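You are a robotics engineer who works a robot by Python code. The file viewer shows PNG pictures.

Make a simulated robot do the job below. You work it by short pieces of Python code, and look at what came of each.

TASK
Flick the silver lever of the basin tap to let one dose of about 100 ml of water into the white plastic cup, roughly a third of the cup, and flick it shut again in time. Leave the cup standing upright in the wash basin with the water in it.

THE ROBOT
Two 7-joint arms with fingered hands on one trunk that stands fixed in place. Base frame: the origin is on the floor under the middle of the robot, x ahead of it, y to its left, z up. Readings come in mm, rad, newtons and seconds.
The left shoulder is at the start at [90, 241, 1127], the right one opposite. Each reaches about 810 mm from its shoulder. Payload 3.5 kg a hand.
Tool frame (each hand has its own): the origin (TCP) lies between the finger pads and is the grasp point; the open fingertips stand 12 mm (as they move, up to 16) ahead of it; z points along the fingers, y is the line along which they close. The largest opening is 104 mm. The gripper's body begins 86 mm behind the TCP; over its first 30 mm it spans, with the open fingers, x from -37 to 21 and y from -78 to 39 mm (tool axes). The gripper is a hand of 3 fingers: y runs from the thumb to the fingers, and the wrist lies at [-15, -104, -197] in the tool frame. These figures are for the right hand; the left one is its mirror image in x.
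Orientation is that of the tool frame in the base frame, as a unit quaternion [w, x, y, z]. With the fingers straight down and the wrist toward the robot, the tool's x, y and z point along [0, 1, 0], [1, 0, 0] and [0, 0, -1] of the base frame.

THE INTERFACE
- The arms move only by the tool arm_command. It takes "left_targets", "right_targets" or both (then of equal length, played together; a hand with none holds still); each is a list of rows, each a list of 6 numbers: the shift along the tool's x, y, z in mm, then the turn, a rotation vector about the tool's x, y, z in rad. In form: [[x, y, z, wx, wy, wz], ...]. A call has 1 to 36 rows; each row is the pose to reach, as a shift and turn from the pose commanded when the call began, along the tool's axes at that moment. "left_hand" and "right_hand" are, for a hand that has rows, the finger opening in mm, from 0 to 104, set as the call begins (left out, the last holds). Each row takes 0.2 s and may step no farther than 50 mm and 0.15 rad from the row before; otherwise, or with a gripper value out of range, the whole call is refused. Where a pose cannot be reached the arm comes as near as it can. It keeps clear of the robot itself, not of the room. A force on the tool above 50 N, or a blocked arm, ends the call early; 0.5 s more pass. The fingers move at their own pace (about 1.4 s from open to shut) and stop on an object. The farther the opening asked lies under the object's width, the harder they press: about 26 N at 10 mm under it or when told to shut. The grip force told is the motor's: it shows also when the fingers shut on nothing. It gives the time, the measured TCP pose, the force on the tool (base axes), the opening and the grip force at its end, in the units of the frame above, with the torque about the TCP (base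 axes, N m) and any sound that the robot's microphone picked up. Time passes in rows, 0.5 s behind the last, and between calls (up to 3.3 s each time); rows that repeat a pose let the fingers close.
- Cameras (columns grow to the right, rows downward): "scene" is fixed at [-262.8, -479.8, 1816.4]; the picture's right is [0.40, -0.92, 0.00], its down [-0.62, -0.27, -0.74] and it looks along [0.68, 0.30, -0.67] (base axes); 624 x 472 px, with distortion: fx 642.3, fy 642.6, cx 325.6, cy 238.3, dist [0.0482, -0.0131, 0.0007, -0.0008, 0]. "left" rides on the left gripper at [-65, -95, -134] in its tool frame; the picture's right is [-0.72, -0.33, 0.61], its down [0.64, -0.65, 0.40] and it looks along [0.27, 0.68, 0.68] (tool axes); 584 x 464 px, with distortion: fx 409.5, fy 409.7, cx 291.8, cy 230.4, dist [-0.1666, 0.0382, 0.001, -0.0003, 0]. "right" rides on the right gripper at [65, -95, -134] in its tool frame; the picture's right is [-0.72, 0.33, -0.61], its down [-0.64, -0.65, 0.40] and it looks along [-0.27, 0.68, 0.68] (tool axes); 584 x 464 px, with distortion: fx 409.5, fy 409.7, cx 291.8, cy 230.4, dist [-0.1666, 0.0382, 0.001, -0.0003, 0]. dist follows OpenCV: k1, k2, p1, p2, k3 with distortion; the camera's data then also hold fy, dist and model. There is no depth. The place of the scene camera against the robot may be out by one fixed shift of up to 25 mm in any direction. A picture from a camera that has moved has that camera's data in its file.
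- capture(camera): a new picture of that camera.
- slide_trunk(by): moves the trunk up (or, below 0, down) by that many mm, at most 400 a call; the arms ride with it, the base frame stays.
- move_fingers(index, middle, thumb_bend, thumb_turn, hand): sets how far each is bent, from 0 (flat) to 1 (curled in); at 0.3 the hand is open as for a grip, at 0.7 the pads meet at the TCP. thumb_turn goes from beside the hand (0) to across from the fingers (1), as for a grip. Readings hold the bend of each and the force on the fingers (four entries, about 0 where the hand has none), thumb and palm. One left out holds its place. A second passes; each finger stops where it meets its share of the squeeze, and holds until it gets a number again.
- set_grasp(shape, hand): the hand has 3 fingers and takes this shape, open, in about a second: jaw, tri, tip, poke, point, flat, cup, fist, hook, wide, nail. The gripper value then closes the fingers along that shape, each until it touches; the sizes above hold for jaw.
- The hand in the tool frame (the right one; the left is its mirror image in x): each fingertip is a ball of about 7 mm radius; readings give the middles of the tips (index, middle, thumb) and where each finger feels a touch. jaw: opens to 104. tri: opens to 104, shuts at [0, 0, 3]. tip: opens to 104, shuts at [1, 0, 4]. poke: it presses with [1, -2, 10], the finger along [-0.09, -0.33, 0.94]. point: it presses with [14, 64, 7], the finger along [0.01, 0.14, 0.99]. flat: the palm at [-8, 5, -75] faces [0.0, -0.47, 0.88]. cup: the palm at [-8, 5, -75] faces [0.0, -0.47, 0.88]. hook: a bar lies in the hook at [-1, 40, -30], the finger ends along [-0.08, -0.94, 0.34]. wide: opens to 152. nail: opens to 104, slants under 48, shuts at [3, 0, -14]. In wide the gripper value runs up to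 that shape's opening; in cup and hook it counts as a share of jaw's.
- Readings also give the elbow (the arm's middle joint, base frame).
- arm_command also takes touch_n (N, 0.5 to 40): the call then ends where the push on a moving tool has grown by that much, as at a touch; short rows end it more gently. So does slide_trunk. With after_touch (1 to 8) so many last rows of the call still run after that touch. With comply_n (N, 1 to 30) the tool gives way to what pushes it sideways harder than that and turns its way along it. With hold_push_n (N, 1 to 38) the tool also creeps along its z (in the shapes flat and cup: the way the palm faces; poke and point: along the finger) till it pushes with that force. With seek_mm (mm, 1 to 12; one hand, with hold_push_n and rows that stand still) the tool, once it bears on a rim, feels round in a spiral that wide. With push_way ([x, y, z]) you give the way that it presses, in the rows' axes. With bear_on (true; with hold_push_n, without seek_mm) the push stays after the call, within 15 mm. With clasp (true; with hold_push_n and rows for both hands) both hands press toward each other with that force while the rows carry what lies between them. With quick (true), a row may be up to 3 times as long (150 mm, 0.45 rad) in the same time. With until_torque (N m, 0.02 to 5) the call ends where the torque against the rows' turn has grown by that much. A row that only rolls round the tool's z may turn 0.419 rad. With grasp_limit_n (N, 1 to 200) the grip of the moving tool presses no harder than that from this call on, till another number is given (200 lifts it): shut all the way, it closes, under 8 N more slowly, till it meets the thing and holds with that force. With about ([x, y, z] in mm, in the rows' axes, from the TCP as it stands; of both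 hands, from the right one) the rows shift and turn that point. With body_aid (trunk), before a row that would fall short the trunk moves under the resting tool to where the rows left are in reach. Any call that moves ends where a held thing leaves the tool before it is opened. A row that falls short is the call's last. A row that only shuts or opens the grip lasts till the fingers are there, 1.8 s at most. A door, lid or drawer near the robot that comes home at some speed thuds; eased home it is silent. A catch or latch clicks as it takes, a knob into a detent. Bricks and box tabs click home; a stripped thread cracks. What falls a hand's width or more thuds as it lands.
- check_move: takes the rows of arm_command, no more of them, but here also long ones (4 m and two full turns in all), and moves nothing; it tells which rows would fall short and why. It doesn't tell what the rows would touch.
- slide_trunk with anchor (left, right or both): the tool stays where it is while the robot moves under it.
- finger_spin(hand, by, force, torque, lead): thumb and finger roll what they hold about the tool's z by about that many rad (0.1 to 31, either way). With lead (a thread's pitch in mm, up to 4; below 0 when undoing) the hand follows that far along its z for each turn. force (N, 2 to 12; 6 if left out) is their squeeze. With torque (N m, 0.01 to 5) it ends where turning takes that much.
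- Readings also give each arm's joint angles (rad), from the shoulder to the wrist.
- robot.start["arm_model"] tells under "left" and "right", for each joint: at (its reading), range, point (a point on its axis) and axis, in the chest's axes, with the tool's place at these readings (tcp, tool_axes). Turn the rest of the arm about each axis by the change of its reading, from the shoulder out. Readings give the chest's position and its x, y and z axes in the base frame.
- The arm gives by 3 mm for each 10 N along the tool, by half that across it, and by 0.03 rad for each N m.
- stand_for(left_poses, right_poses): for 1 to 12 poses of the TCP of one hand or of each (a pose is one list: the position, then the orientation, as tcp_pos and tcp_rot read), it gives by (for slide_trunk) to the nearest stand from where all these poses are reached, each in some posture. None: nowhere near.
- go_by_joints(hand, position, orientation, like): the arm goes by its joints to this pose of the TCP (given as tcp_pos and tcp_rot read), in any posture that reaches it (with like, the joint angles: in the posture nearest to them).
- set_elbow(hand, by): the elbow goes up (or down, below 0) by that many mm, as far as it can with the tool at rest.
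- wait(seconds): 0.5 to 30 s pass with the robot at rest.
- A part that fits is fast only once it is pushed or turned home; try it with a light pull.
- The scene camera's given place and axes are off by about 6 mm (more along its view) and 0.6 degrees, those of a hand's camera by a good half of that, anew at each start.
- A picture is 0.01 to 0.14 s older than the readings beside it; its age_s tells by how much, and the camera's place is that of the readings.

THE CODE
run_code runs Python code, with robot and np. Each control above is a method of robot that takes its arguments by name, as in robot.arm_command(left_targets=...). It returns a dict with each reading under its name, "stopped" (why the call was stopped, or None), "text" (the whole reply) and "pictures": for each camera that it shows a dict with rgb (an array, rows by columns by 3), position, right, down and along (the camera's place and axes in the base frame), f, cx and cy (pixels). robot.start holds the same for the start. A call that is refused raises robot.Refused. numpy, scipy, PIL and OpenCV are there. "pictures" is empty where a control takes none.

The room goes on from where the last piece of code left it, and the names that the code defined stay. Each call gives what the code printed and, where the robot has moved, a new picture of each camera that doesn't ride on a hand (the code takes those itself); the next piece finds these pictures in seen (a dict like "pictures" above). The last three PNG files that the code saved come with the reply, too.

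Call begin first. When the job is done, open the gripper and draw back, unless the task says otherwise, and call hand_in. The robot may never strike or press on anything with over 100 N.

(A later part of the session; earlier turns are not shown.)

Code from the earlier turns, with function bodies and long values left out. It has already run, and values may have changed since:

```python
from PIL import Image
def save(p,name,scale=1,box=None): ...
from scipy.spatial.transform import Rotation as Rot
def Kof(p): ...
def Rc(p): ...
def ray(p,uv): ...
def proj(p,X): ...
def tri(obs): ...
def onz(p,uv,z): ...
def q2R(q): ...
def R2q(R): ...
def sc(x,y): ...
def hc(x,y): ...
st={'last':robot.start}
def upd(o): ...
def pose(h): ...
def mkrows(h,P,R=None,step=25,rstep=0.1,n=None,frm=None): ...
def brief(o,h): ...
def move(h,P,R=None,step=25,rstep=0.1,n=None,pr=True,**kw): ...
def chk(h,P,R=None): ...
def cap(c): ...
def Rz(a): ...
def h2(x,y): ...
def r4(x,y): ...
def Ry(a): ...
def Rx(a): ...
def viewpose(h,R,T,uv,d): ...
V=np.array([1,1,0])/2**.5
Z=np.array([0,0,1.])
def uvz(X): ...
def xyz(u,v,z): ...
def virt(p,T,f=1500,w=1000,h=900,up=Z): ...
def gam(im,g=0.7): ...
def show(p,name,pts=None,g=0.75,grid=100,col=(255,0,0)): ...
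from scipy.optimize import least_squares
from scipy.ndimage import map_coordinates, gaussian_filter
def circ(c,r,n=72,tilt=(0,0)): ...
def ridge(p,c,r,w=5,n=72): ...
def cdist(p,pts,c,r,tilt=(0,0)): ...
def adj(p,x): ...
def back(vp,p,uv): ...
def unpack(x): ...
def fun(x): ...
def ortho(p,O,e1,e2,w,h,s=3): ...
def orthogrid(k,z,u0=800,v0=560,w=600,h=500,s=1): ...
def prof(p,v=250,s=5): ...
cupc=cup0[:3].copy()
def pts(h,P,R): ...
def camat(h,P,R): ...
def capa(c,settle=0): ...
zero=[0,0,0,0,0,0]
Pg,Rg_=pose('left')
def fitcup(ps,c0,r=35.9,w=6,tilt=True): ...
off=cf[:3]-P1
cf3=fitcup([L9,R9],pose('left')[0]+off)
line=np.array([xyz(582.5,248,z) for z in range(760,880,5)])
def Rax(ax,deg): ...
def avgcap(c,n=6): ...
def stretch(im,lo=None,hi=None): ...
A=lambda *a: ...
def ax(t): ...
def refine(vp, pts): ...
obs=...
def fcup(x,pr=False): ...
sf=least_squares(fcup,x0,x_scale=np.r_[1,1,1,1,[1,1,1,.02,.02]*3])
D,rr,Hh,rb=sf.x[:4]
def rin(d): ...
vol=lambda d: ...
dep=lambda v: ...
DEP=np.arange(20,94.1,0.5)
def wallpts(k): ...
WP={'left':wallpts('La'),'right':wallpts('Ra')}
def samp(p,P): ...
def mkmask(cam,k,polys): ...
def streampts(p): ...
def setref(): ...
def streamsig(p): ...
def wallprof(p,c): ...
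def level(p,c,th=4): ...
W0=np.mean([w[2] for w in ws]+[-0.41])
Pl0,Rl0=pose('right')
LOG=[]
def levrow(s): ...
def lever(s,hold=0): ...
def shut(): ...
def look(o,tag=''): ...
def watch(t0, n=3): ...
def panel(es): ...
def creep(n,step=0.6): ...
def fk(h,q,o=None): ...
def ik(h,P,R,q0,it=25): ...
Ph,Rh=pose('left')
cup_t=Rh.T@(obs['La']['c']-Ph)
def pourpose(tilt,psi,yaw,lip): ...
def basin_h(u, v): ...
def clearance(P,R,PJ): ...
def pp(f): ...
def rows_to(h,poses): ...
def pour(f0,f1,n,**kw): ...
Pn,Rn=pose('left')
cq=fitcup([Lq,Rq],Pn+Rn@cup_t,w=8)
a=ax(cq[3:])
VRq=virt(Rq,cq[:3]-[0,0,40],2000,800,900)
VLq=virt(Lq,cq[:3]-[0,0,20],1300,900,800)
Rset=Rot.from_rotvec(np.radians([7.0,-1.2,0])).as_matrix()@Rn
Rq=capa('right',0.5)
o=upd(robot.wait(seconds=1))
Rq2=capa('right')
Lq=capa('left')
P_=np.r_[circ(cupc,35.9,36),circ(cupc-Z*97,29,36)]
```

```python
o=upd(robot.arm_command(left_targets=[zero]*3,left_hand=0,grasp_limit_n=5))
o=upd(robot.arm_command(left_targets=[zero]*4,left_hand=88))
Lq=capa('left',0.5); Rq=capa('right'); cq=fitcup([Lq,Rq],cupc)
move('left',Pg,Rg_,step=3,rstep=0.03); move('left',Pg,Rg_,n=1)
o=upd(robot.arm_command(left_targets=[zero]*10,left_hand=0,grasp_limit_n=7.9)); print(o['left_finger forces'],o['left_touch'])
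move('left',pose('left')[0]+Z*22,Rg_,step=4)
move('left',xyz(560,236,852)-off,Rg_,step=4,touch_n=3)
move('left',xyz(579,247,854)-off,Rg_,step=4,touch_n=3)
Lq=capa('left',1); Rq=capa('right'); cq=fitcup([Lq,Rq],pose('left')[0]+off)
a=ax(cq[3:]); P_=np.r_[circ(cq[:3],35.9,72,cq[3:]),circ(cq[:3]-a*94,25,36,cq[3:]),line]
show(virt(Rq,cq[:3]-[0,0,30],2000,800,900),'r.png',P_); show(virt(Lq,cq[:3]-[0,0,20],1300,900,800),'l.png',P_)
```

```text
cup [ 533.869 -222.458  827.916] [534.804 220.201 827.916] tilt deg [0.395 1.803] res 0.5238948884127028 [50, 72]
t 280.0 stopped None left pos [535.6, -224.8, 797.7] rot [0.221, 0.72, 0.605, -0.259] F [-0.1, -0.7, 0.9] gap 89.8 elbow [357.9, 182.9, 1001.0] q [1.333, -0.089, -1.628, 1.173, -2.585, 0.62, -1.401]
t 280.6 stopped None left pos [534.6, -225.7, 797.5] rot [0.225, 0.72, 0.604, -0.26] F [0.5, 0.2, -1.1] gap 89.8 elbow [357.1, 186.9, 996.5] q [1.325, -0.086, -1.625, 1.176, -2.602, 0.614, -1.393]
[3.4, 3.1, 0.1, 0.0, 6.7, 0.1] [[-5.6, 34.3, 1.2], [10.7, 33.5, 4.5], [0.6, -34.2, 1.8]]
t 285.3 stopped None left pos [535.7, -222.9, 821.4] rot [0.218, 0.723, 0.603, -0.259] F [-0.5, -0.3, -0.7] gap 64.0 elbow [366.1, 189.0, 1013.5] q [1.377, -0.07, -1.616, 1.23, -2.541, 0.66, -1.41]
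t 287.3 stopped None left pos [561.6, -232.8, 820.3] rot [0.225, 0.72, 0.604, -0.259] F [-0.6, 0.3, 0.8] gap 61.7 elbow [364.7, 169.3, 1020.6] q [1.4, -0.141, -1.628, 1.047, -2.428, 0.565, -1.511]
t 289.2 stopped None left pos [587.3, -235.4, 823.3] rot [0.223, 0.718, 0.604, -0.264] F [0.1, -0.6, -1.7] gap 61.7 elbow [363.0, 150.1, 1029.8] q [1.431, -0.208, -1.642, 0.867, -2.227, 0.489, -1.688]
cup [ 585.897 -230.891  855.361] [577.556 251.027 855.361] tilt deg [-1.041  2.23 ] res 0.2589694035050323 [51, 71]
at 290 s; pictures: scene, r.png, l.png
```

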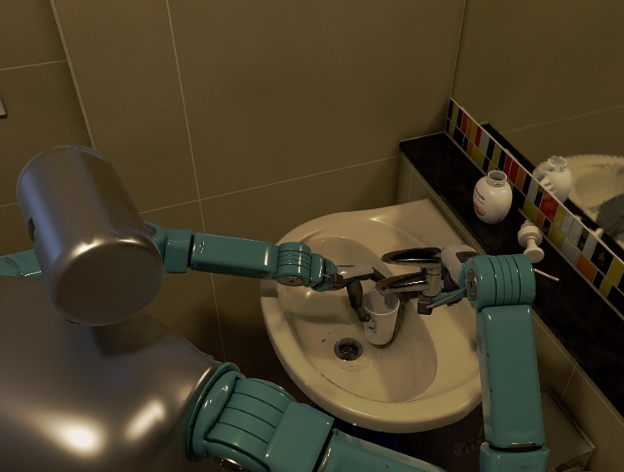

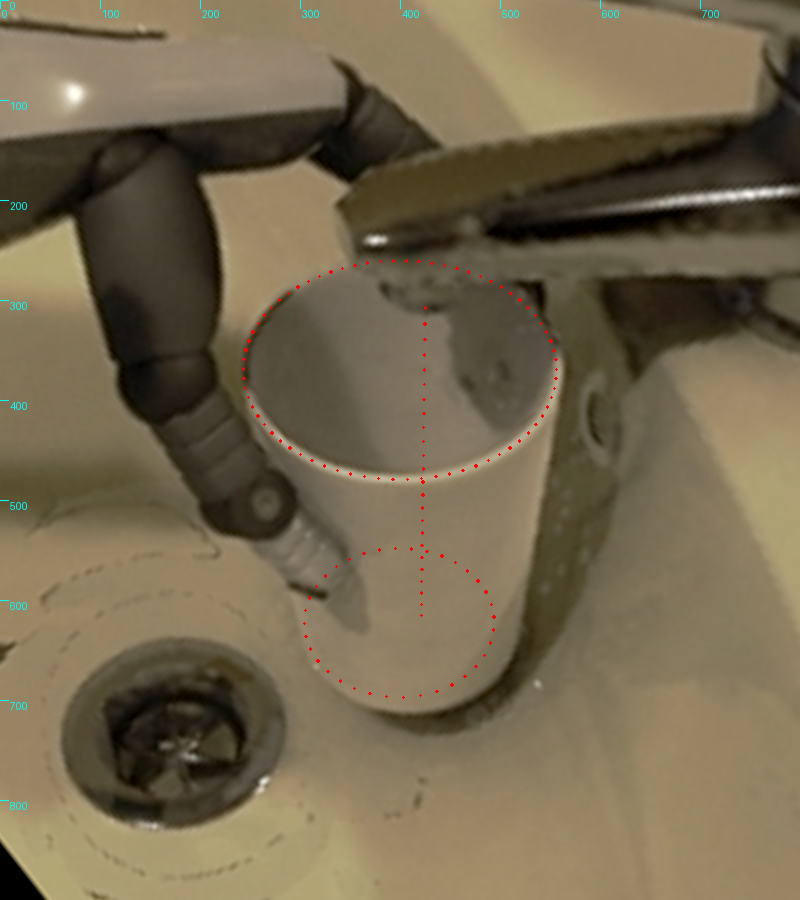

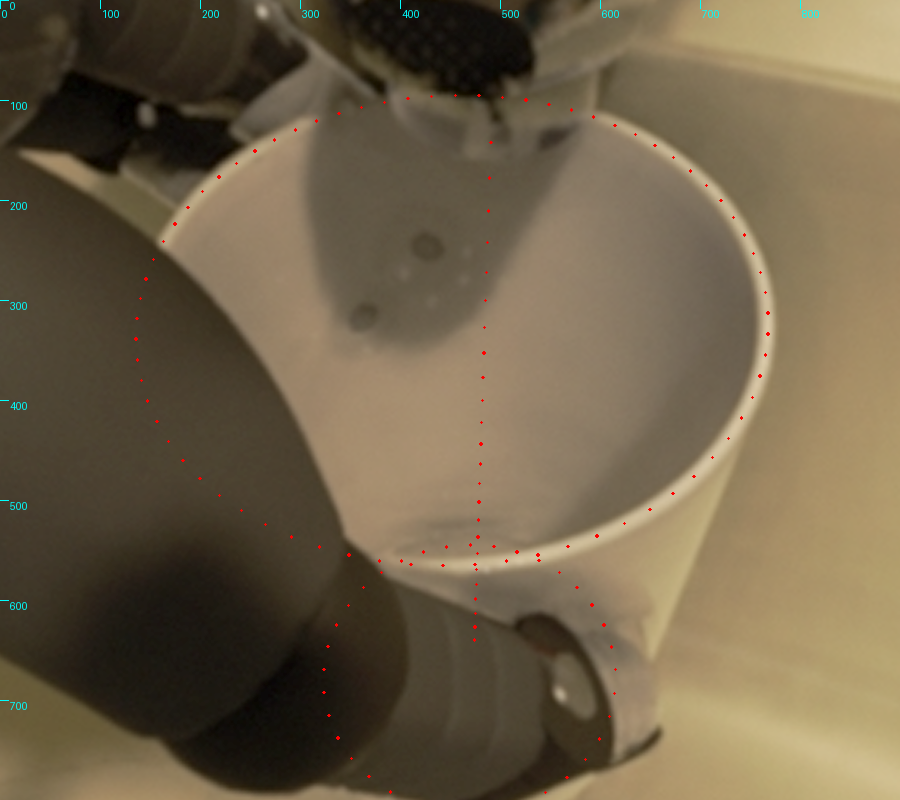

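```python
def level2(p,c='left'):
    pr=wallprof(p,c); ok=~np.isnan(pr[:,0]); dp=DEP[ok]; s_=(pr[ok,2]+pr[ok,1])/2-pr[ok,0]
    s_=gaussian_filter(s_,0.8); m=s_.max()
    if m<5: return 0.,float(m)
    i=int(np.argmax(s_>0.5*m))
    if i==0: return float(vol(dp[0])),float(m)
    d=np.interp(0.5*m,s_[i-1:i+1],dp[i-1:i+1]); return float(vol(d)),float(m)
print([(e['t'],round(e['vl']),*np.round(level2(e['L'])).astype(int).tolist()) for e in LOG])
LG=Pl0+Z*2.3
move('right',LG+Z*60,Rl0,step=15,rstep=0.06,right_hand=50)
move('right',LG+Z*34,Rl0,step=8)
La2=None
upd(robot.wait(seconds=1)); brief(st['last'],'left')
La2=avgcap('left'); Ra2=avgcap('right')
cq=fitcup([La2,Ra2],cq[:3]); a=ax(cq[3:])
VRa2=virt(Ra2,cq[:3]-[0,0,45],2400,700,800); VLa2=virt(La2,cq[:3]-[0,0,20],1300,900,800)
P_=np.r_[circ(cq[:3],35.9,36,cq[3:]),circ(cq[:3]-a*94,25,36,cq[3:])]
show(dict(VRa2,rgb=stretch(VRa2['rgb'])),'r.png',P_,g=1); show(dict(VLa2,rgb=stretch(VLa2['rgb'])),'l.png',P_,g=1)
```

```text
[(135.5, 0, 0, -1), (136.1, 0, 0, 0), (136.6, 0, 0, 0), (137.2, 0, 0, 0), (137.9, 0, 0, 0), (138.6, 0, 0, 0), (139.3, 4, 3, 12), (140.0, 6, 5, 11), (144.5, 22, 22, 17), (145.7, 27, 26, 17), (146.9, 33, 32, 20), (148.1, 38, 37, 21), (149.3, 44, 43, 22), (150.5, 50, 50, 22), (154.5, 70, 70, 23), (155.2, 76, 74, 22), (155.9, 77, 77, 22), (156.6, 81, 81, 20), (157.3, 86, 85, 20), (158.1, 89, 89, 21), (158.8, 93, 93, 20), (159.5, 96, 96, 19), (160.2, 99, 99, 19), (162.1, 48, 132, 20), (162.8, 149, 148, 18), (164.2, 69, 188, 18), (164.8, 79, 202, 19)]
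t 293.7 stopped None right pos [601.0, -248.6, 1032.7] rot [-0.078, 0.382, 0.918, 0.075] F [-0.8, 0.4, -0.7] gap 49.9 elbow [321.9, -422.7, 1065.1] q [1.398, 0.698, -0.571, 1.349, 1.48, -1.567, -0.239]
t 294.9 stopped None right pos [602.2, -249.6, 1002.0] rot [-0.079, 0.383, 0.917, 0.08] F [0.5, -0.7, 0.2] gap 49.9 elbow [316.2, -427.0, 1043.5] q [1.321, 0.71, -0.562, 1.365, 1.475, -1.515, -0.271]
t 295.9 stopped None left pos [587.3, -235.5, 823.4] rot [0.223, 0.718, 0.604, -0.264] F [-0.6, 0.2, -0.2] gap 62.6 elbow [362.6, 151.3, 1029.3] q [1.435, -0.208, -1.648, 0.866, -2.224, 0.485, -1.682]
cup [ 587.294 -230.799  856.975] [578.48  252.08  856.975] tilt deg [1.012 5.024] res 0.5951585474840079 [43, 57]
at 296 s; pictures: scene, r.png, l.png
```

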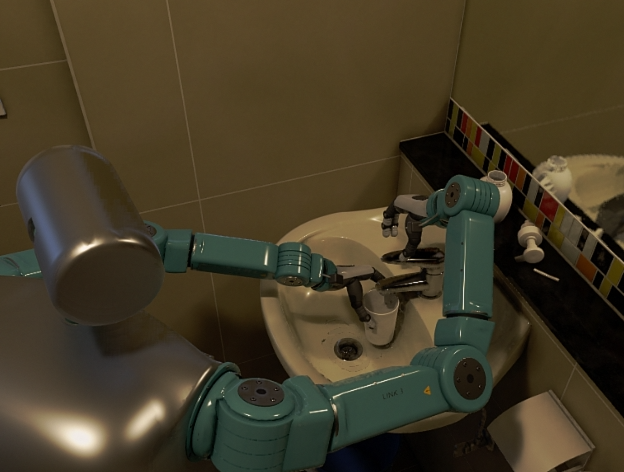

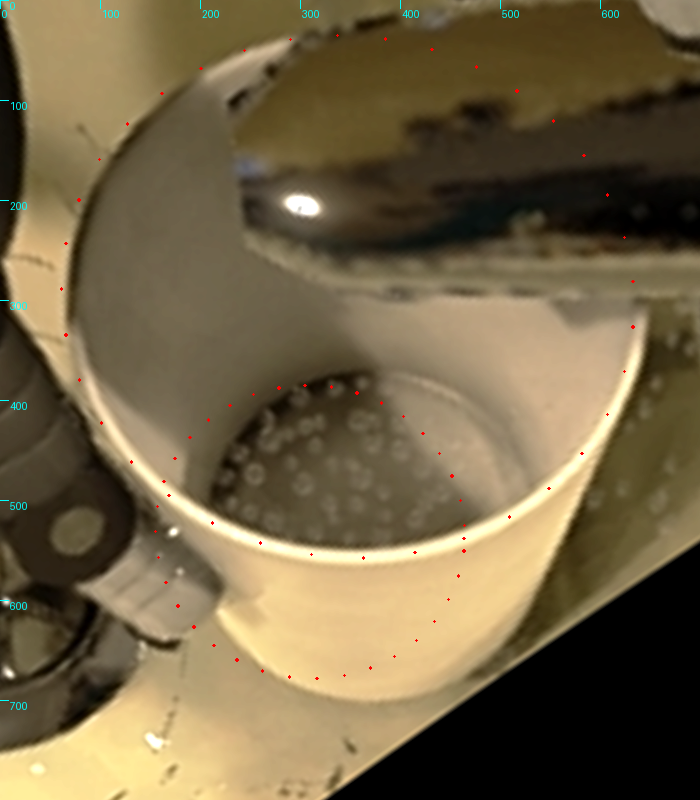

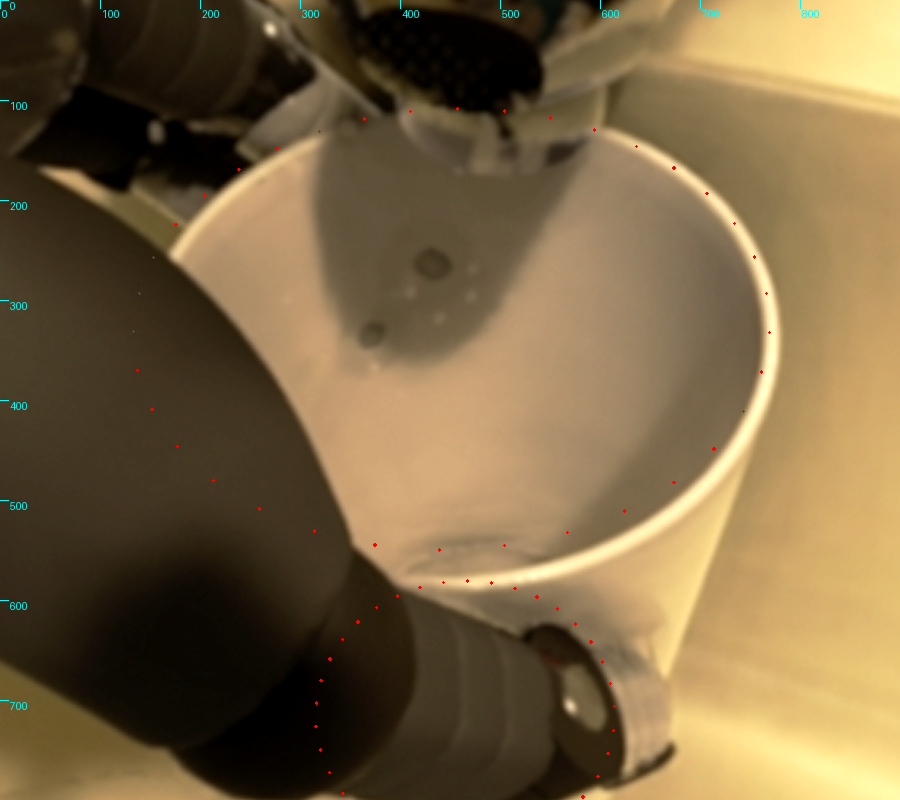

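```python
obs_old=obs; LOG1=LOG; WP1=WP
obs={'Ra':dict(p=VRa2,rim=refine(VRa2,A((78,345),(100,410),(145,475),(215,527),(300,552),(360,555),(440,544),(520,510),(590,447),(630,375),(640,330),(235,62))),ring=A((212,490),(225,450),(255,413),(295,388),(340,374),(390,374),(435,388),(475,420),(500,460),(508,495)),base=A((300,688),(340,698),(380,699),(420,695),(460,682))),
     'La':dict(p=VLa2,rim=refine(VLa2,A((178,250),(225,195),(275,158),(610,137),(670,165),(730,220),(763,285),(772,340),(750,425),(690,500),(610,550),(520,576),(440,582))),ring=A((415,563),(445,546),(475,540),(505,542),(540,555)),base=None)}
sf2=least_squares(lambda y:fcup(np.r_[sf.x[:4],y]),np.tile(np.r_[cf3[:3],0,0],2),x_scale=[1,1,1,.02,.02]*2)
for i,k in enumerate(obs): obs[k]['c']=sf2.x[5*i:3+5*i]; obs[k]['t']=sf2.x[3+5*i:5+5*i]; print(k,uvz(obs[k]['c']),np.degrees(obs[k]['t']))
print(np.sqrt(np.mean(sf2.fun**2)))
WP={'left':wallpts('La'),'right':wallpts('Ra')}
MASK={'left':mkmask('left','La',[[(0,100),(195,235),(295,385),(370,530),(415,585),(0,700)],[(445,0),(545,0),(515,600),(450,600)]]),
      'right':mkmask('right','Ra',[[(210,0),(700,0),(700,320),(340,320),(230,260)],[(385,0),(455,0),(440,600),(375,600)]])}
SP=streampts(La2); setref(); n=MASK['left'].sum(1); print(DEP[n>=3][[0,-1]])
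o_=obs['La']; a=ax(o_['t'])
show(dict(VLa2,rgb=stretch(VLa2['rgb'])),'l.png',np.r_[circ(o_['c'],35.9,72,o_['t']),circ(o_['c']-a*94,25,72,o_['t']),WP['left'][::8,::2][MASK['left'][::8,::2]]],g=1)
# dry rehearsal
def dry(tag):
    p=capa('left'); o=st['last']; print(tag,o['t'],'tcp',uvz(pose('right')[0]),'F',o['right_ft_force'],'gap',o['right_finger_gap'],o.get('right_touch'),'stream',round(float(streamsig(p).max()),1),level2(p))
    return streamsig(p).max()
UP=Pl0+Z*37; PRESS=Pl0+Z*14
def release():
    return upd(robot.arm_command(right_targets=[zero]*2+mkrows('right',UP,Rl0,n=2),right_hand=50))
def closeup():
    return upd(robot.arm_command(right_targets=[zero],right_hand=0))
def press():
    o=upd(robot.arm_command(right_targets=[mkrows('right',P,Rl0,n=1)[0] for P in (PRESS+Z*7,PRESS,PRESS)]))
    for i in range(3):
        if o['right_ft_force'][2]>4 or o['stopped']: break
        o=move('right',pose('right')[0]-Z*2.5,Rl0,n=1,pr=False)
    return o
def pinch():
    move('right',LG,Rl0,step=6,pr=False); move('right',LG,Rl0,n=1,pr=False)
    upd(robot.arm_command(right_targets=[zero]*2,right_hand=40))
    return upd(robot.arm_command(right_targets=[zero]*6,right_hand=0,grasp_limit_n=6))
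pinch(); dry('pinch'); print(st['last']['right_fingertips'],st['last']['right_finger forces'])
release(); dry('release'); closeup(); dry('closed'); Rr1=capa('right'); press(); dry('press'); Rr2=capa('right')
move('right',UP,Rl0,n=3,pr=False); dry('up')
Image.fromarray(gam(np.hstack([Rr1['rgb'],Rr2['rgb']]))).save('r.png')
```

```text
Ra [579.249 252.797 854.888] [-1.74   1.093]
La [579.351 251.274 853.249] [-2.477  1.017]
0.8510015255268241
[20. 94.]
pinch 301.1 tcp [601.606 248.76  968.9  ] F [-0.8, 1.8, -0.3] gap 26.6 [[4.0, 12.8, 3.1], [-12.2, 16.0, 1.8], [-1.2, -16.0, 1.2]] stream 1.5 (0.0, 4.160327911376953)
[[6.4, 17.5, 3.8], [-10.9, 21.3, 3.3], [-0.2, -21.7, 3.2]] [3.4, 1.8, 0.0, 0.0, 4.5, 0.0]
release 303.3 tcp [ 600.758  248.76  1005.1  ] F [-0.4, -0.3, 0.7] gap 48.7 None stream 1.8 (0.0, -0.2980387210845947)
closed 305.9 tcp [ 600.404  248.548 1004.5  ] F [0.3, 0.5, 0.7] gap 0.0 None stream 2.0 (0.0, -0.4914165735244751)
press 306.6 tcp [602.879 248.194 985.4  ] F [-0.5, -2.3, 10.4] gap 0.0 [None, None, [2.0, -6.1, 8.4]] stream 1.2 (0.0, -0.08592323958873749)
up 307.6 tcp [600.899 251.306 998.9  ] F [0.1, 1.0, -0.5] gap 0.0 None stream 3.0 (0.0, 4.352911472320557)
at 308 s; pictures: scene, l.png, r.png
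```

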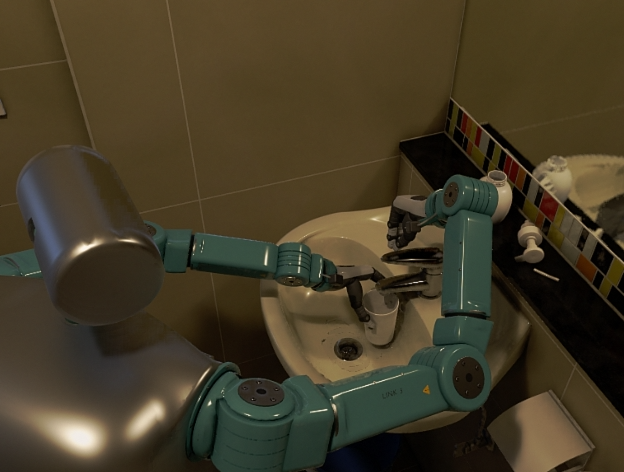

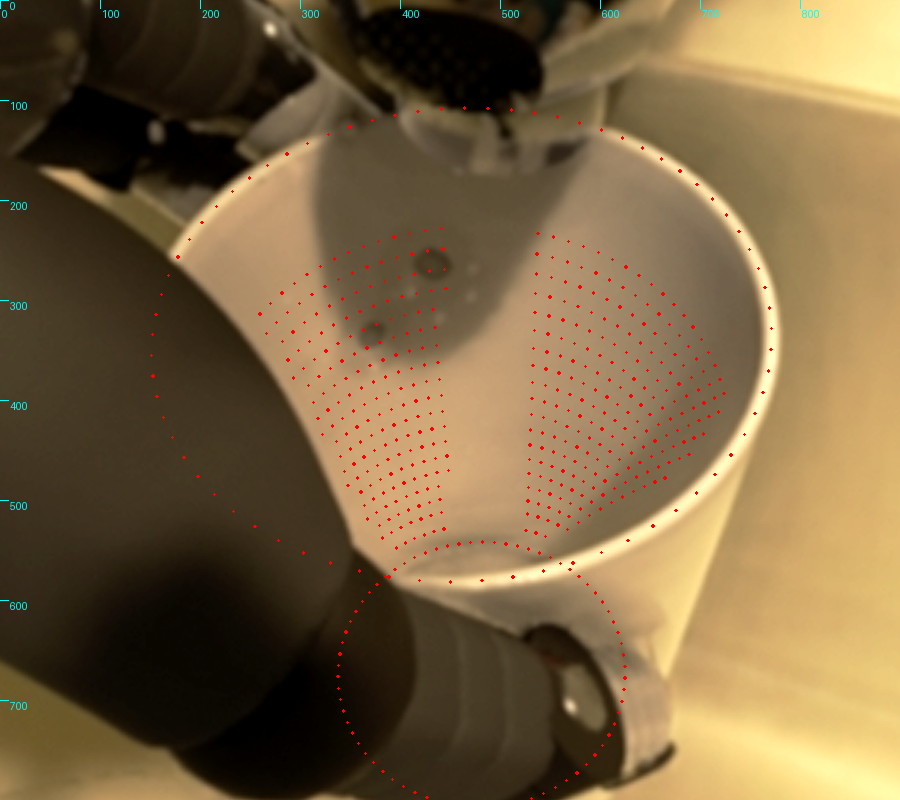

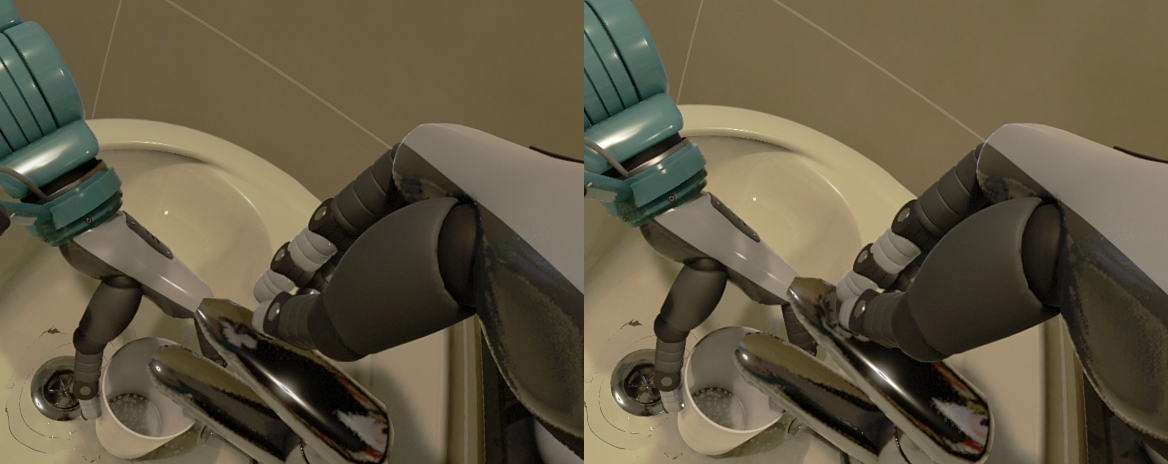

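```python
def level3(p):
    pr=wallprof(p,'left'); ok=~np.isnan(pr[:,0]); dp=DEP[ok]; s_=(pr[ok,2]+pr[ok,1])/2-pr[ok,0]
    s_=gaussian_filter(s_-np.median(s_[:16]),0.8); m=s_.max()
    if m<8: return 0.,float(m)
    i=max(1,int(np.argmax(s_>0.5*m))); return float(vol(np.interp(0.5*m,s_[i-1:i+1],dp[i-1:i+1]))),float(m)
UP=Pl0+Z*37+V*2; PRESS=Pl0+Z*14.5+V*2
def press(nhold=0):
    o=upd(robot.arm_command(right_targets=[zero]*nhold+[mkrows('right',P,Rl0,n=1)[0] for P in (PRESS+Z*6,PRESS,PRESS)]))
    for i in range(3):
        if o['right_ft_force'][2]>4 or o['stopped']: break
        o=move('right',pose('right')[0]-Z*2.5,Rl0,n=1,pr=False)
    return o
LOG=[]
def look2(o,tag):
    p=capa('left'); sg=streamsig(p); v_,m=level3(p)
    w=(W0-o.get('left_mean force',o['left_ft_force'])[2])/0.00981
    e=dict(t=o['t'],L=p,sg=float(sg.max()),vl=v_,w=w); LOG.append(e)
    print(f"{tag} t {o['t']} z {o['right_tcp_pos'][2]} Fz {o['right_ft_force'][2]} gap {o['right_finger_gap']} stream {sg.max():.1f} level {v_:.1f} ({m:.0f}) w {w:.0f}"); return e
move('right',UP,Rl0,n=2,right_hand=50,pr=False); upd(robot.arm_command(right_targets=[zero]*3))
pinch(); setref(); look2(upd(robot.wait(seconds=0.5)),'pinched')
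lev={'s':0.}; on=False
for i in range(12):
    e=look2(lever(0.8),'lift')
    if e['sg']>8 or e['vl']>3: on=True; break
t0=e['t']-0.3
try:
    if on: look2(lever(0.6),'lift+')
    look2(release(),'released')
    e=look2(closeup(),'ready')
    nh=0
    for i in range(90):
        pts_=[(x['t'],x['vl']) for x in LOG if x['vl']>8][-6:]
        if len(pts_)>=3:
            T,Vv=np.array(pts_).T; rate,v_=np.polyfit(T-e['t'],Vv,1)
        else: v_=e['vl']; rate=v_/(e['t']-t0)
        if rate>0.3:
            rem=(100-v_)/rate-0.6
            if rem<0.9: nh=int(max(0,round(rem/0.2))); print('rate',rate,'hold rows',nh); break
        if np.mean([x['w'] for x in LOG[-4:]])>135: print('weight guard'); break
        if all(x['sg']<6 for x in LOG[-4:]) and rate<0.3: print('no flow'); break
        e=look2(upd(robot.wait(seconds=0.5)),'fill')
finally:
    o=press(nh if 'nh' in dir() else 0)
look2(o,'pressed')
for i in range(3): look2(upd(robot.wait(seconds=1)),'after')
Rq=capa('right')
for e in LOG: e['R']=Rq
panel([LOG[-6],LOG[-4],LOG[-1]])
```

```text
pinched t 315.6 z 969.6 Fz 0.3 gap 25.7 stream 1.8 level 0.0 (2) w -23
lift t 316.3 z 968.7 Fz -1.9 gap 25.8 stream 0.7 level 0.0 (1) w 48
lift t 316.9 z 969.9 Fz -2.1 gap 25.5 stream 1.0 level 0.0 (0) w 17
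lift t 317.4 z 970.6 Fz -2.1 gap 25.5 stream 15.4 level 0.0 (5) w -54
lift+ t 318.0 z 970.7 Fz -2.0 gap 25.2 stream 6.4 level 0.0 (5) w -14
released t 320.4 z 1005.6 Fz 0.4 gap 47.2 stream 13.3 level 0.0 (0) w -3
ready t 322.6 z 1005.3 Fz 1.0 gap 0.0 stream 12.1 level 0.0 (3) w 12
fill t 323.2 z 1005.3 Fz 0.1 gap 0.0 stream 3.2 level 0.0 (3) w -15
fill t 323.9 z 1005.3 Fz -0.3 gap 0.0 stream 7.8 level 0.0 (4) w -1
fill t 324.5 z 1005.3 Fz -0.3 gap 0.0 stream 1.5 level 0.0 (3) w 11
fill t 325.1 z 1005.3 Fz 1.2 gap 0.0 stream 1.6 level 0.0 (4) w 20
fill t 325.7 z 1005.3 Fz -1.2 gap 0.0 stream 7.4 level 0.0 (4) w 19
fill t 326.4 z 1005.3 Fz -0.5 gap 0.0 stream 12.9 level 0.0 (5) w -7
fill t 327.0 z 1005.3 Fz 0.1 gap 0.0 stream 6.0 level 0.0 (4) w 20
fill t 327.6 z 1005.3 Fz 0.4 gap 0.0 stream 5.8 level 0.0 (3) w -29
fill t 328.2 z 1005.3 Fz 0.1 gap 0.0 stream 8.4 level 0.0 (6) w 29
fill t 328.8 z 1005.3 Fz -0.2 gap 0.0 stream 4.4 level 0.0 (5) w 32
fill t 329.4 z 1005.3 Fz 0.0 gap 0.0 stream 13.6 level 0.0 (5) w 36
fill t 330.1 z 1005.3 Fz 0.6 gap 0.0 stream 6.6 level 0.0 (5) w 1
fill t 330.7 z 1005.3 Fz 0.3 gap 0.0 stream 3.8 level 0.0 (6) w 22
fill t 331.3 z 1005.3 Fz -0.7 gap 0.0 stream 12.5 level 0.0 (6) w 47
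fill t 331.9 z 1005.3 Fz -0.2 gap 0.0 stream 9.2 level 0.0 (6) w 36
fill t 332.5 z 1005.3 Fz 0.2 gap 0.0 stream 14.1 level 0.0 (6) w 31
fill t 333.2 z 1005.3 Fz 0.3 gap 0.0 stream 6.9 level 0.0 (7) w 12
fill t 333.8 z 1005.3 Fz -0.3 gap 0.0 stream 4.0 level 0.0 (6) w 7
fill t 334.4 z 1005.3 Fz -0.5 gap 0.0 stream 13.0 level 0.0 (7) w 53
fill t 335.1 z 1005.3 Fz -0.5 gap 0.0 stream 9.4 level 0.0 (6) w 31
fill t 335.7 z 1005.3 Fz -0.5 gap 0.0 stream 13.5 level 0.0 (7) w 15
fill t 336.3 z 1005.3 Fz -0.1 gap 0.0 stream 13.1 level 0.0 (7) w 38
fill t 336.9 z 1005.3 Fz -1.2 gap 0.0 stream 4.5 level 0.0 (7) w 34
fill t 337.6 z 1005.3 Fz 0.2 gap 0.0 stream 10.1 level 0.0 (7) w 1
fill t 338.2 z 1005.3 Fz 0.9 gap 0.0 stream 14.4 level 19.8 (8) w 39
fill t 338.8 z 1005.3 Fz -0.5 gap 0.0 stream 4.8 level 0.0 (8) w 45
fill t 339.4 z 1005.3 Fz 0.2 gap 0.0 stream 5.4 level 0.0 (8) w 74
fill t 340.0 z 1005.3 Fz 0.3 gap 0.0 stream 6.8 level 19.4 (8) w 36
fill t 340.6 z 1005.3 Fz -0.2 gap 0.0 stream 2.6 level 0.0 (8) w 36
fill t 341.2 z 1005.3 Fz 0.5 gap 0.0 stream 5.8 level 0.0 (8) w 15
fill t 341.9 z 1005.3 Fz 0.9 gap 0.0 stream 10.3 level 17.7 (9) w 43
fill t 342.5 z 1005.3 Fz -0.4 gap 0.0 stream 12.5 level 11.9 (8) w -4
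fill t 343.1 z 1005.3 Fz -0.1 gap 0.0 stream 15.4 level 22.4 (9) w 34
fill t 343.8 z 1005.3 Fz -0.4 gap 0.0 stream 9.5 level 16.2 (9) w 46
fill t 344.4 z 1005.3 Fz 0.4 gap 0.0 stream 4.0 level 14.3 (10) w 19
fill t 345.0 z 1005.3 Fz 0.7 gap 0.0 stream 4.2 level 13.1 (9) w 61
fill t 345.6 z 1005.3 Fz -0.1 gap 0.0 stream 11.4 level 12.0 (10) w 57
fill t 346.3 z 1005.3 Fz 0.2 gap 0.0 stream 10.3 level 11.3 (9) w 23
fill t 346.9 z 1005.3 Fz -0.1 gap 0.0 stream 3.2 level 16.3 (10) w 35
fill t 347.5 z 1005.3 Fz 0.8 gap 0.0 stream 12.7 level 14.4 (10) w 54
fill t 348.1 z 1005.3 Fz 0.2 gap 0.0 stream 10.2 level 14.4 (10) w 27
fill t 348.7 z 1005.3 Fz -0.2 gap 0.0 stream 8.7 level 18.7 (12) w 23
fill t 349.4 z 1005.3 Fz 1.0 gap 0.0 stream 14.9 level 16.5 (12) w 90
fill t 350.0 z 1005.3 Fz 0.0 gap 0.0 stream 13.5 level 19.2 (12) w 46
fill t 350.6 z 1005.3 Fz -0.3 gap 0.0 stream 5.9 level 17.6 (10) w 62
fill t 351.2 z 1005.3 Fz 1.0 gap 0.0 stream 14.6 level 15.1 (9) w 56
fill t 351.9 z 1005.3 Fz 0.4 gap 0.0 stream 11.8 level 14.6 (10) w 58
fill t 352.5 z 1005.3 Fz -0.6 gap 0.0 stream 9.6 level 15.5 (11) w 39
fill t 353.1 z 1005.3 Fz -0.6 gap 0.0 stream 16.2 level 19.4 (12) w 47
fill t 353.7 z 1005.3 Fz -0.9 gap 0.0 stream 10.3 level 21.2 (12) w -0
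fill t 354.4 z 1005.3 Fz 0.2 gap 0.0 stream 3.6 level 19.1 (13) w 25
fill t 355.0 z 1005.3 Fz -0.3 gap 0.0 stream 6.7 level 17.1 (11) w 83
fill t 355.6 z 1005.3 Fz 0.3 gap 0.0 stream 12.1 level 20.0 (12) w 21
fill t 356.2 z 1005.3 Fz -0.2 gap 0.0 stream 2.7 level 16.6 (11) w 61
fill t 356.8 z 1005.3 Fz -0.2 gap 0.0 stream 3.4 level 13.7 (10) w 72
fill t 357.5 z 1005.3 Fz 0.3 gap 0.0 stream 3.2 level 16.7 (12) w 103
fill t 358.1 z 1005.3 Fz -1.2 gap 0.0 stream 12.7 level 17.3 (12) w 47
fill t 358.7 z 1005.3 Fz 0.0 gap 0.0 stream 3.9 level 18.2 (12) w 49
fill t 359.3 z 1005.3 Fz -0.4 gap 0.0 stream 5.6 level 18.4 (12) w 120
fill t 359.9 z 1005.3 Fz 0.6 gap 0.0 stream 8.4 level 19.9 (12) w 67
fill t 360.5 z 1005.3 Fz 0.3 gap 0.0 stream 1.9 level 17.9 (12) w 59
fill t 361.1 z 1005.3 Fz -0.1 gap 0.0 stream 15.9 level 49.9 (23) w 50
fill t 361.8 z 1005.3 Fz -0.2 gap 0.0 stream 17.8 level 49.6 (25) w 56
fill t 362.4 z 1005.3 Fz -1.1 gap 0.0 stream 9.8 level 51.4 (23) w 103
fill t 363.0 z 1005.3 Fz -0.3 gap 0.0 stream 16.8 level 52.2 (23) w 55
fill t 363.6 z 1005.3 Fz -0.5 gap 0.0 stream 13.6 level 52.7 (24) w 82
fill t 364.2 z 1005.3 Fz 0.3 gap 0.0 stream 12.2 level 53.0 (24) w 81
fill t 364.9 z 1005.3 Fz 0.2 gap 0.0 stream 9.9 level 53.6 (23) w 65
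fill t 365.5 z 1005.3 Fz 0.0 gap 0.0 stream 11.8 level 54.1 (24) w 43
fill t 366.1 z 1005.3 Fz -0.2 gap 0.0 stream 13.7 level 54.9 (24) w 64
fill t 366.7 z 1005.3 Fz 0.7 gap 0.0 stream 17.2 level 56.1 (24) w 68
fill t 367.4 z 1005.3 Fz -0.3 gap 0.0 stream 16.3 level 56.9 (23) w 88
fill t 368.0 z 1005.3 Fz -0.6 gap 0.0 stream 16.8 level 57.5 (23) w 54
fill t 368.6 z 1005.3 Fz -0.2 gap 0.0 stream 17.4 level 58.5 (23) w 56
fill t 369.2 z 1005.3 Fz 0.5 gap 0.0 stream 26.0 level 59.8 (23) w 82
fill t 369.9 z 1005.3 Fz 0.3 gap 0.0 stream 18.7 level 60.3 (24) w 83
fill t 370.5 z 1005.3 Fz 0.7 gap 0.0 stream 20.4 level 60.7 (23) w 99
fill t 371.1 z 1005.3 Fz -0.9 gap 0.0 stream 20.5 level 61.0 (23) w 109
fill t 371.8 z 1005.3 Fz 0.2 gap 0.0 stream 20.3 level 61.8 (22) w 80
fill t 372.4 z 1005.3 Fz -0.6 gap 0.0 stream 19.3 level 62.5 (21) w 117
fill t 373.0 z 1005.3 Fz -0.3 gap 0.0 stream 18.4 level 63.4 (22) w 84
fill t 373.6 z 1005.3 Fz -0.2 gap 0.0 stream 17.5 level 64.2 (22) w 107
fill t 374.3 z 1005.3 Fz -1.1 gap 0.0 stream 19.2 level 65.7 (22) w 81
fill t 374.9 z 1005.3 Fz -0.7 gap 0.0 stream 20.8 level 66.5 (22) w 43
fill t 375.5 z 1005.3 Fz 0.6 gap 0.0 stream 19.6 level 67.5 (22) w 66
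fill t 376.1 z 1005.3 Fz -0.3 gap 0.0 stream 21.4 level 68.6 (22) w 104
fill t 376.8 z 1005.3 Fz 0.5 gap 0.0 stream 19.6 level 69.3 (21) w 99
fill t 377.4 z 1005.3 Fz 0.2 gap 0.0 stream 23.3 level 70.2 (23) w 102
fill t 378.0 z 1005.3 Fz -1.1 gap 0.0 stream 23.3 level 71.3 (21) w 73
fill t 378.6 z 1005.3 Fz -0.2 gap 0.0 stream 22.6 level 71.9 (22) w 115
pressed t 379.6 z 986.4 Fz 8.3 gap 0.0 stream 17.5 level 72.1 (20) w 99
after t 380.6 z 986.4 Fz 9.0 gap 0.0 stream 16.7 level 72.7 (20) w 99
after t 381.6 z 986.4 Fz 8.6 gap 0.0 stream 19.7 level 73.9 (22) w 119
after t 382.6 z 986.4 Fz 8.4 gap 0.0 stream 19.1 level 73.7 (22) w 109
at 383 s; pictures: scene, a.png
```

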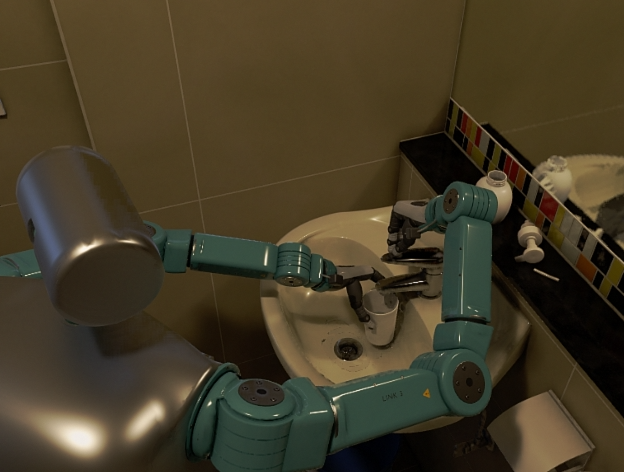

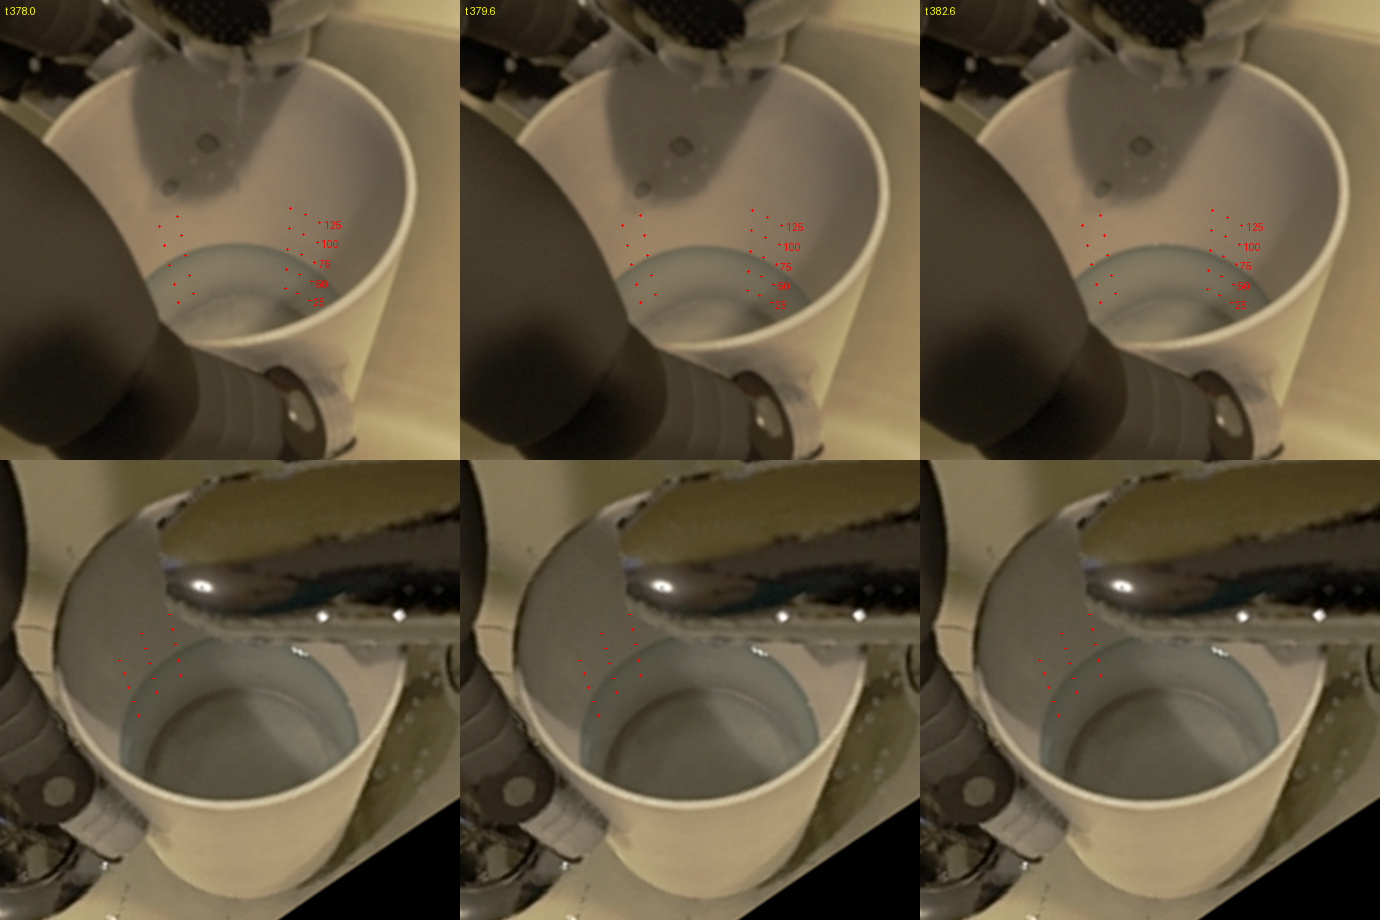

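```python
move('right',UP+Z*5,Rl0,n=3)
ws=[upd(robot.wait(seconds=30))['left_mean force'] for _ in range(4)]; print(ws)
print('ml',(np.mean([W0,W0,W0,-0.44])-np.mean([w[2] for w in ws]))/0.00981)
Lw=avgcap('left'); Rw=avgcap('right'); print(level3(Lw),st['last']['left_finger forces'])
VLw=virt(Lw,obs['La']['c']-[0,0,20],1300,900,800); VRw=virt(Rw,obs['Ra']['c']-[0,0,45],2400,700,800)
o_=obs['La']; a=ax(o_['t'])
show(dict(VLw,rgb=stretch(VLw['rgb'])),'l.png',np.r_[circ(o_['c'],35.9,72,o_['t']),circ(o_['c']-a*dep(100),rin(dep(100)),72,o_['t'])],g=1)
o_=obs['Ra']; a=ax(o_['t'])
show(dict(VRw,rgb=stretch(VRw['rgb'])),'r.png',np.r_[circ(o_['c'],35.9,72,o_['t']),circ(o_['c']-a*dep(100),rin(dep(100)),72,o_['t'])],g=1)
ix=[np.argmin([abs(e['t']-t) for e in LOG]) for t in (345,360.5,361.1)]; panel([LOG[i] for i in ix])
```

```text
t 383.6 stopped None right pos [604.1, -247.4, 1005.1] rot [-0.079, 0.38, 0.919, 0.073] F [0.5, 0.4, 0.3] gap 0.0 elbow [319.2, -422.9, 1049.8] q [1.347, 0.696, -0.576, 1.346, 1.468, -1.529, -0.272]
[[-0.03, -0.01, -1.31], [0.0, -0.03, -1.29], [-0.01, 0.02, -1.3], [0.01, 0.02, -1.31]]
ml 88.43017329255864
(75.08477691980175, 21.65178680419922) [3.4, 3.3, 0.0, 0.1, 6.7, 0.0]
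at 505 s; pictures: scene, l.png, r.png, a.png
```

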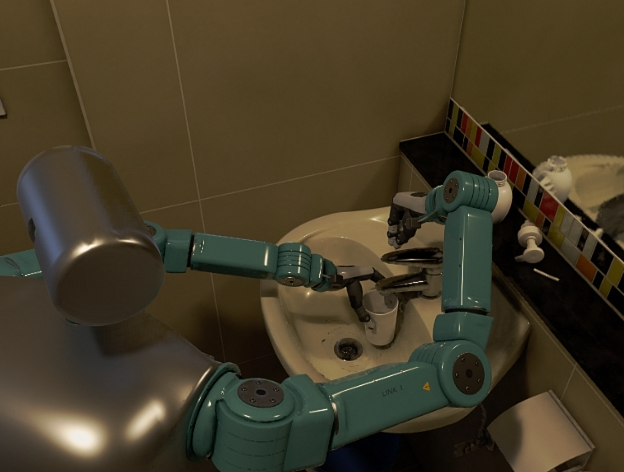

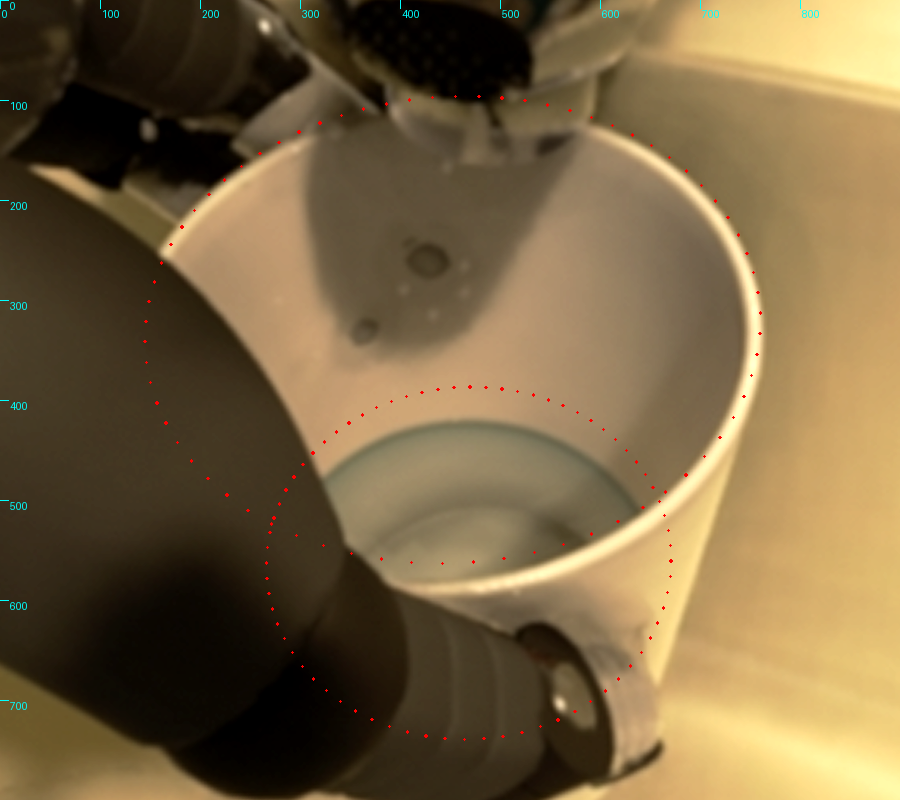

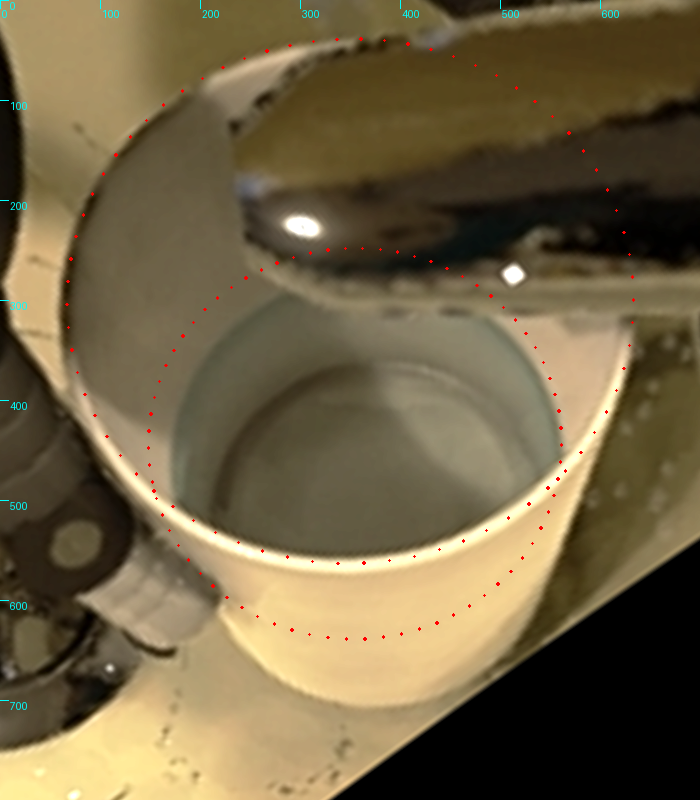

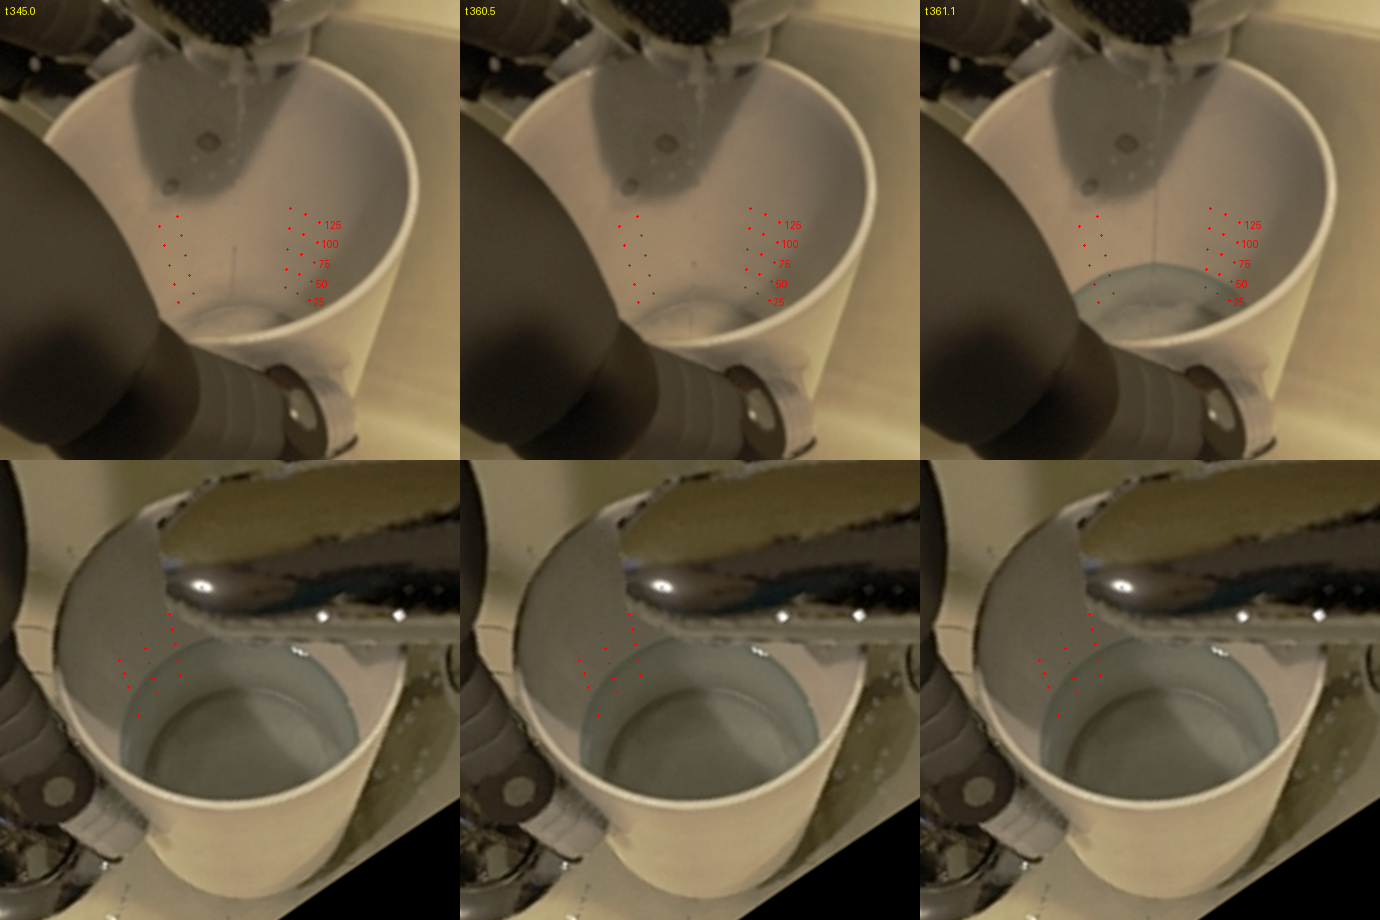

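```python
def edgepts(vp,pts,c):
    g=vp['rgb'].astype(float); s_=gaussian_filter((g[...,1]+g[...,2])/2-g[...,0],1.5); out=[]
    for q in pts:
        n=(q-c)/np.linalg.norm(q-c); ss=np.arange(-14,14,.25); m=map_coordinates(s_,[q[1]+ss*n[1],q[0]+ss*n[0]],order=1); out.append(q+n*ss[np.gradient(m).argmin()])
    return np.array(out)
ob3={'Ra':dict(p=VRw,rim=refine(VRw,A((70,350),(95,420),(140,482),(210,535),(300,563),(360,565),(440,550),(520,512),(585,447),(620,380),(628,330),(235,70))),base=A((300,692),(340,703),(380,705),(420,700),(460,687)),wl=edgepts(VRw,A((171,470),(175,420),(198,365),(235,323),(275,298),(505,328),(535,365),(555,410),(562,445)),A(366,460))),
     'La':dict(p=VLw,rim=refine(VLw,A((167,248),(215,190),(270,152),(600,132),(660,162),(715,213),(747,280),(754,340),(735,420),(680,495),(600,552),(520,580),(440,590))),base=None,wl=edgepts(VLw,A((335,472),(370,446),(420,426),(470,420),(520,426),(570,448),(610,478),(632,503)),A(470,600)))}
def wlcurve(c,t,d):
    Rt=Rot.from_rotvec([*t,0]).as_matrix(); ph=np.linspace(0,2*np.pi,180,endpoint=False); e=np.c_[np.cos(ph),np.sin(ph),0*ph]@Rt.T; a=Rt[:,2]
    dd=d+rin(d)*e[:,2]/a[2]; return c-a*dd[:,None]+e*rin(dd)[:,None]
def pdist(p,pts,C):
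    uv=proj(p,C); i=np.linalg.norm(pts[:,None]-uv[None],axis=2).argmin(1); tg=uv[(i+1)%180]-uv[i-1]; tg/=np.linalg.norm(tg,axis=1)[:,None]; e=pts-uv[i]; return e[:,0]*tg[:,1]-e[:,1]*tg[:,0]
def f3(x):
    res=[]
    for i,(k,o_) in enumerate(ob3.items()):
        c=x[6*i:6*i+3]; t=x[6*i+3:6*i+5]; d=x[6*i+5]
        res+=[cdist(o_['p'],o_['rim'],c,35.9,t)/2,pdist(o_['p'],o_['wl'],wlcurve(c,t,d))/2,(c-cf3[:3])/4,(t-x[3:5])/0.012]
        if o_['base'] is not None: res.append(cdist(o_['p'],o_['base'],c-ax(t)*Hh,rb,t)/3)
    return np.concatenate(res)
s3=least_squares(f3,np.tile(np.r_[cf3[:3],0,0,62],2),x_scale=[1,1,1,.02,.02,1]*2)
for i,k in enumerate(ob3): x=s3.x[6*i:6*i+6]; print(k,uvz(x[:3]),np.degrees(x[3:5]),'depth',x[5],'ml',vol(x[5]))
print(np.sqrt(np.mean(s3.fun**2)))
```

```text
Ra [578.502 252.994 852.616] [-3.998  0.105] depth 64.16103150553613 ml 80.30201529782536
La [576.685 251.516 852.983] [-3.848  0.938] depth 63.302470519532434 ml 82.79358165662318
0.837070496828017
at 505 s; pictures: none, as the robot has not moved
```

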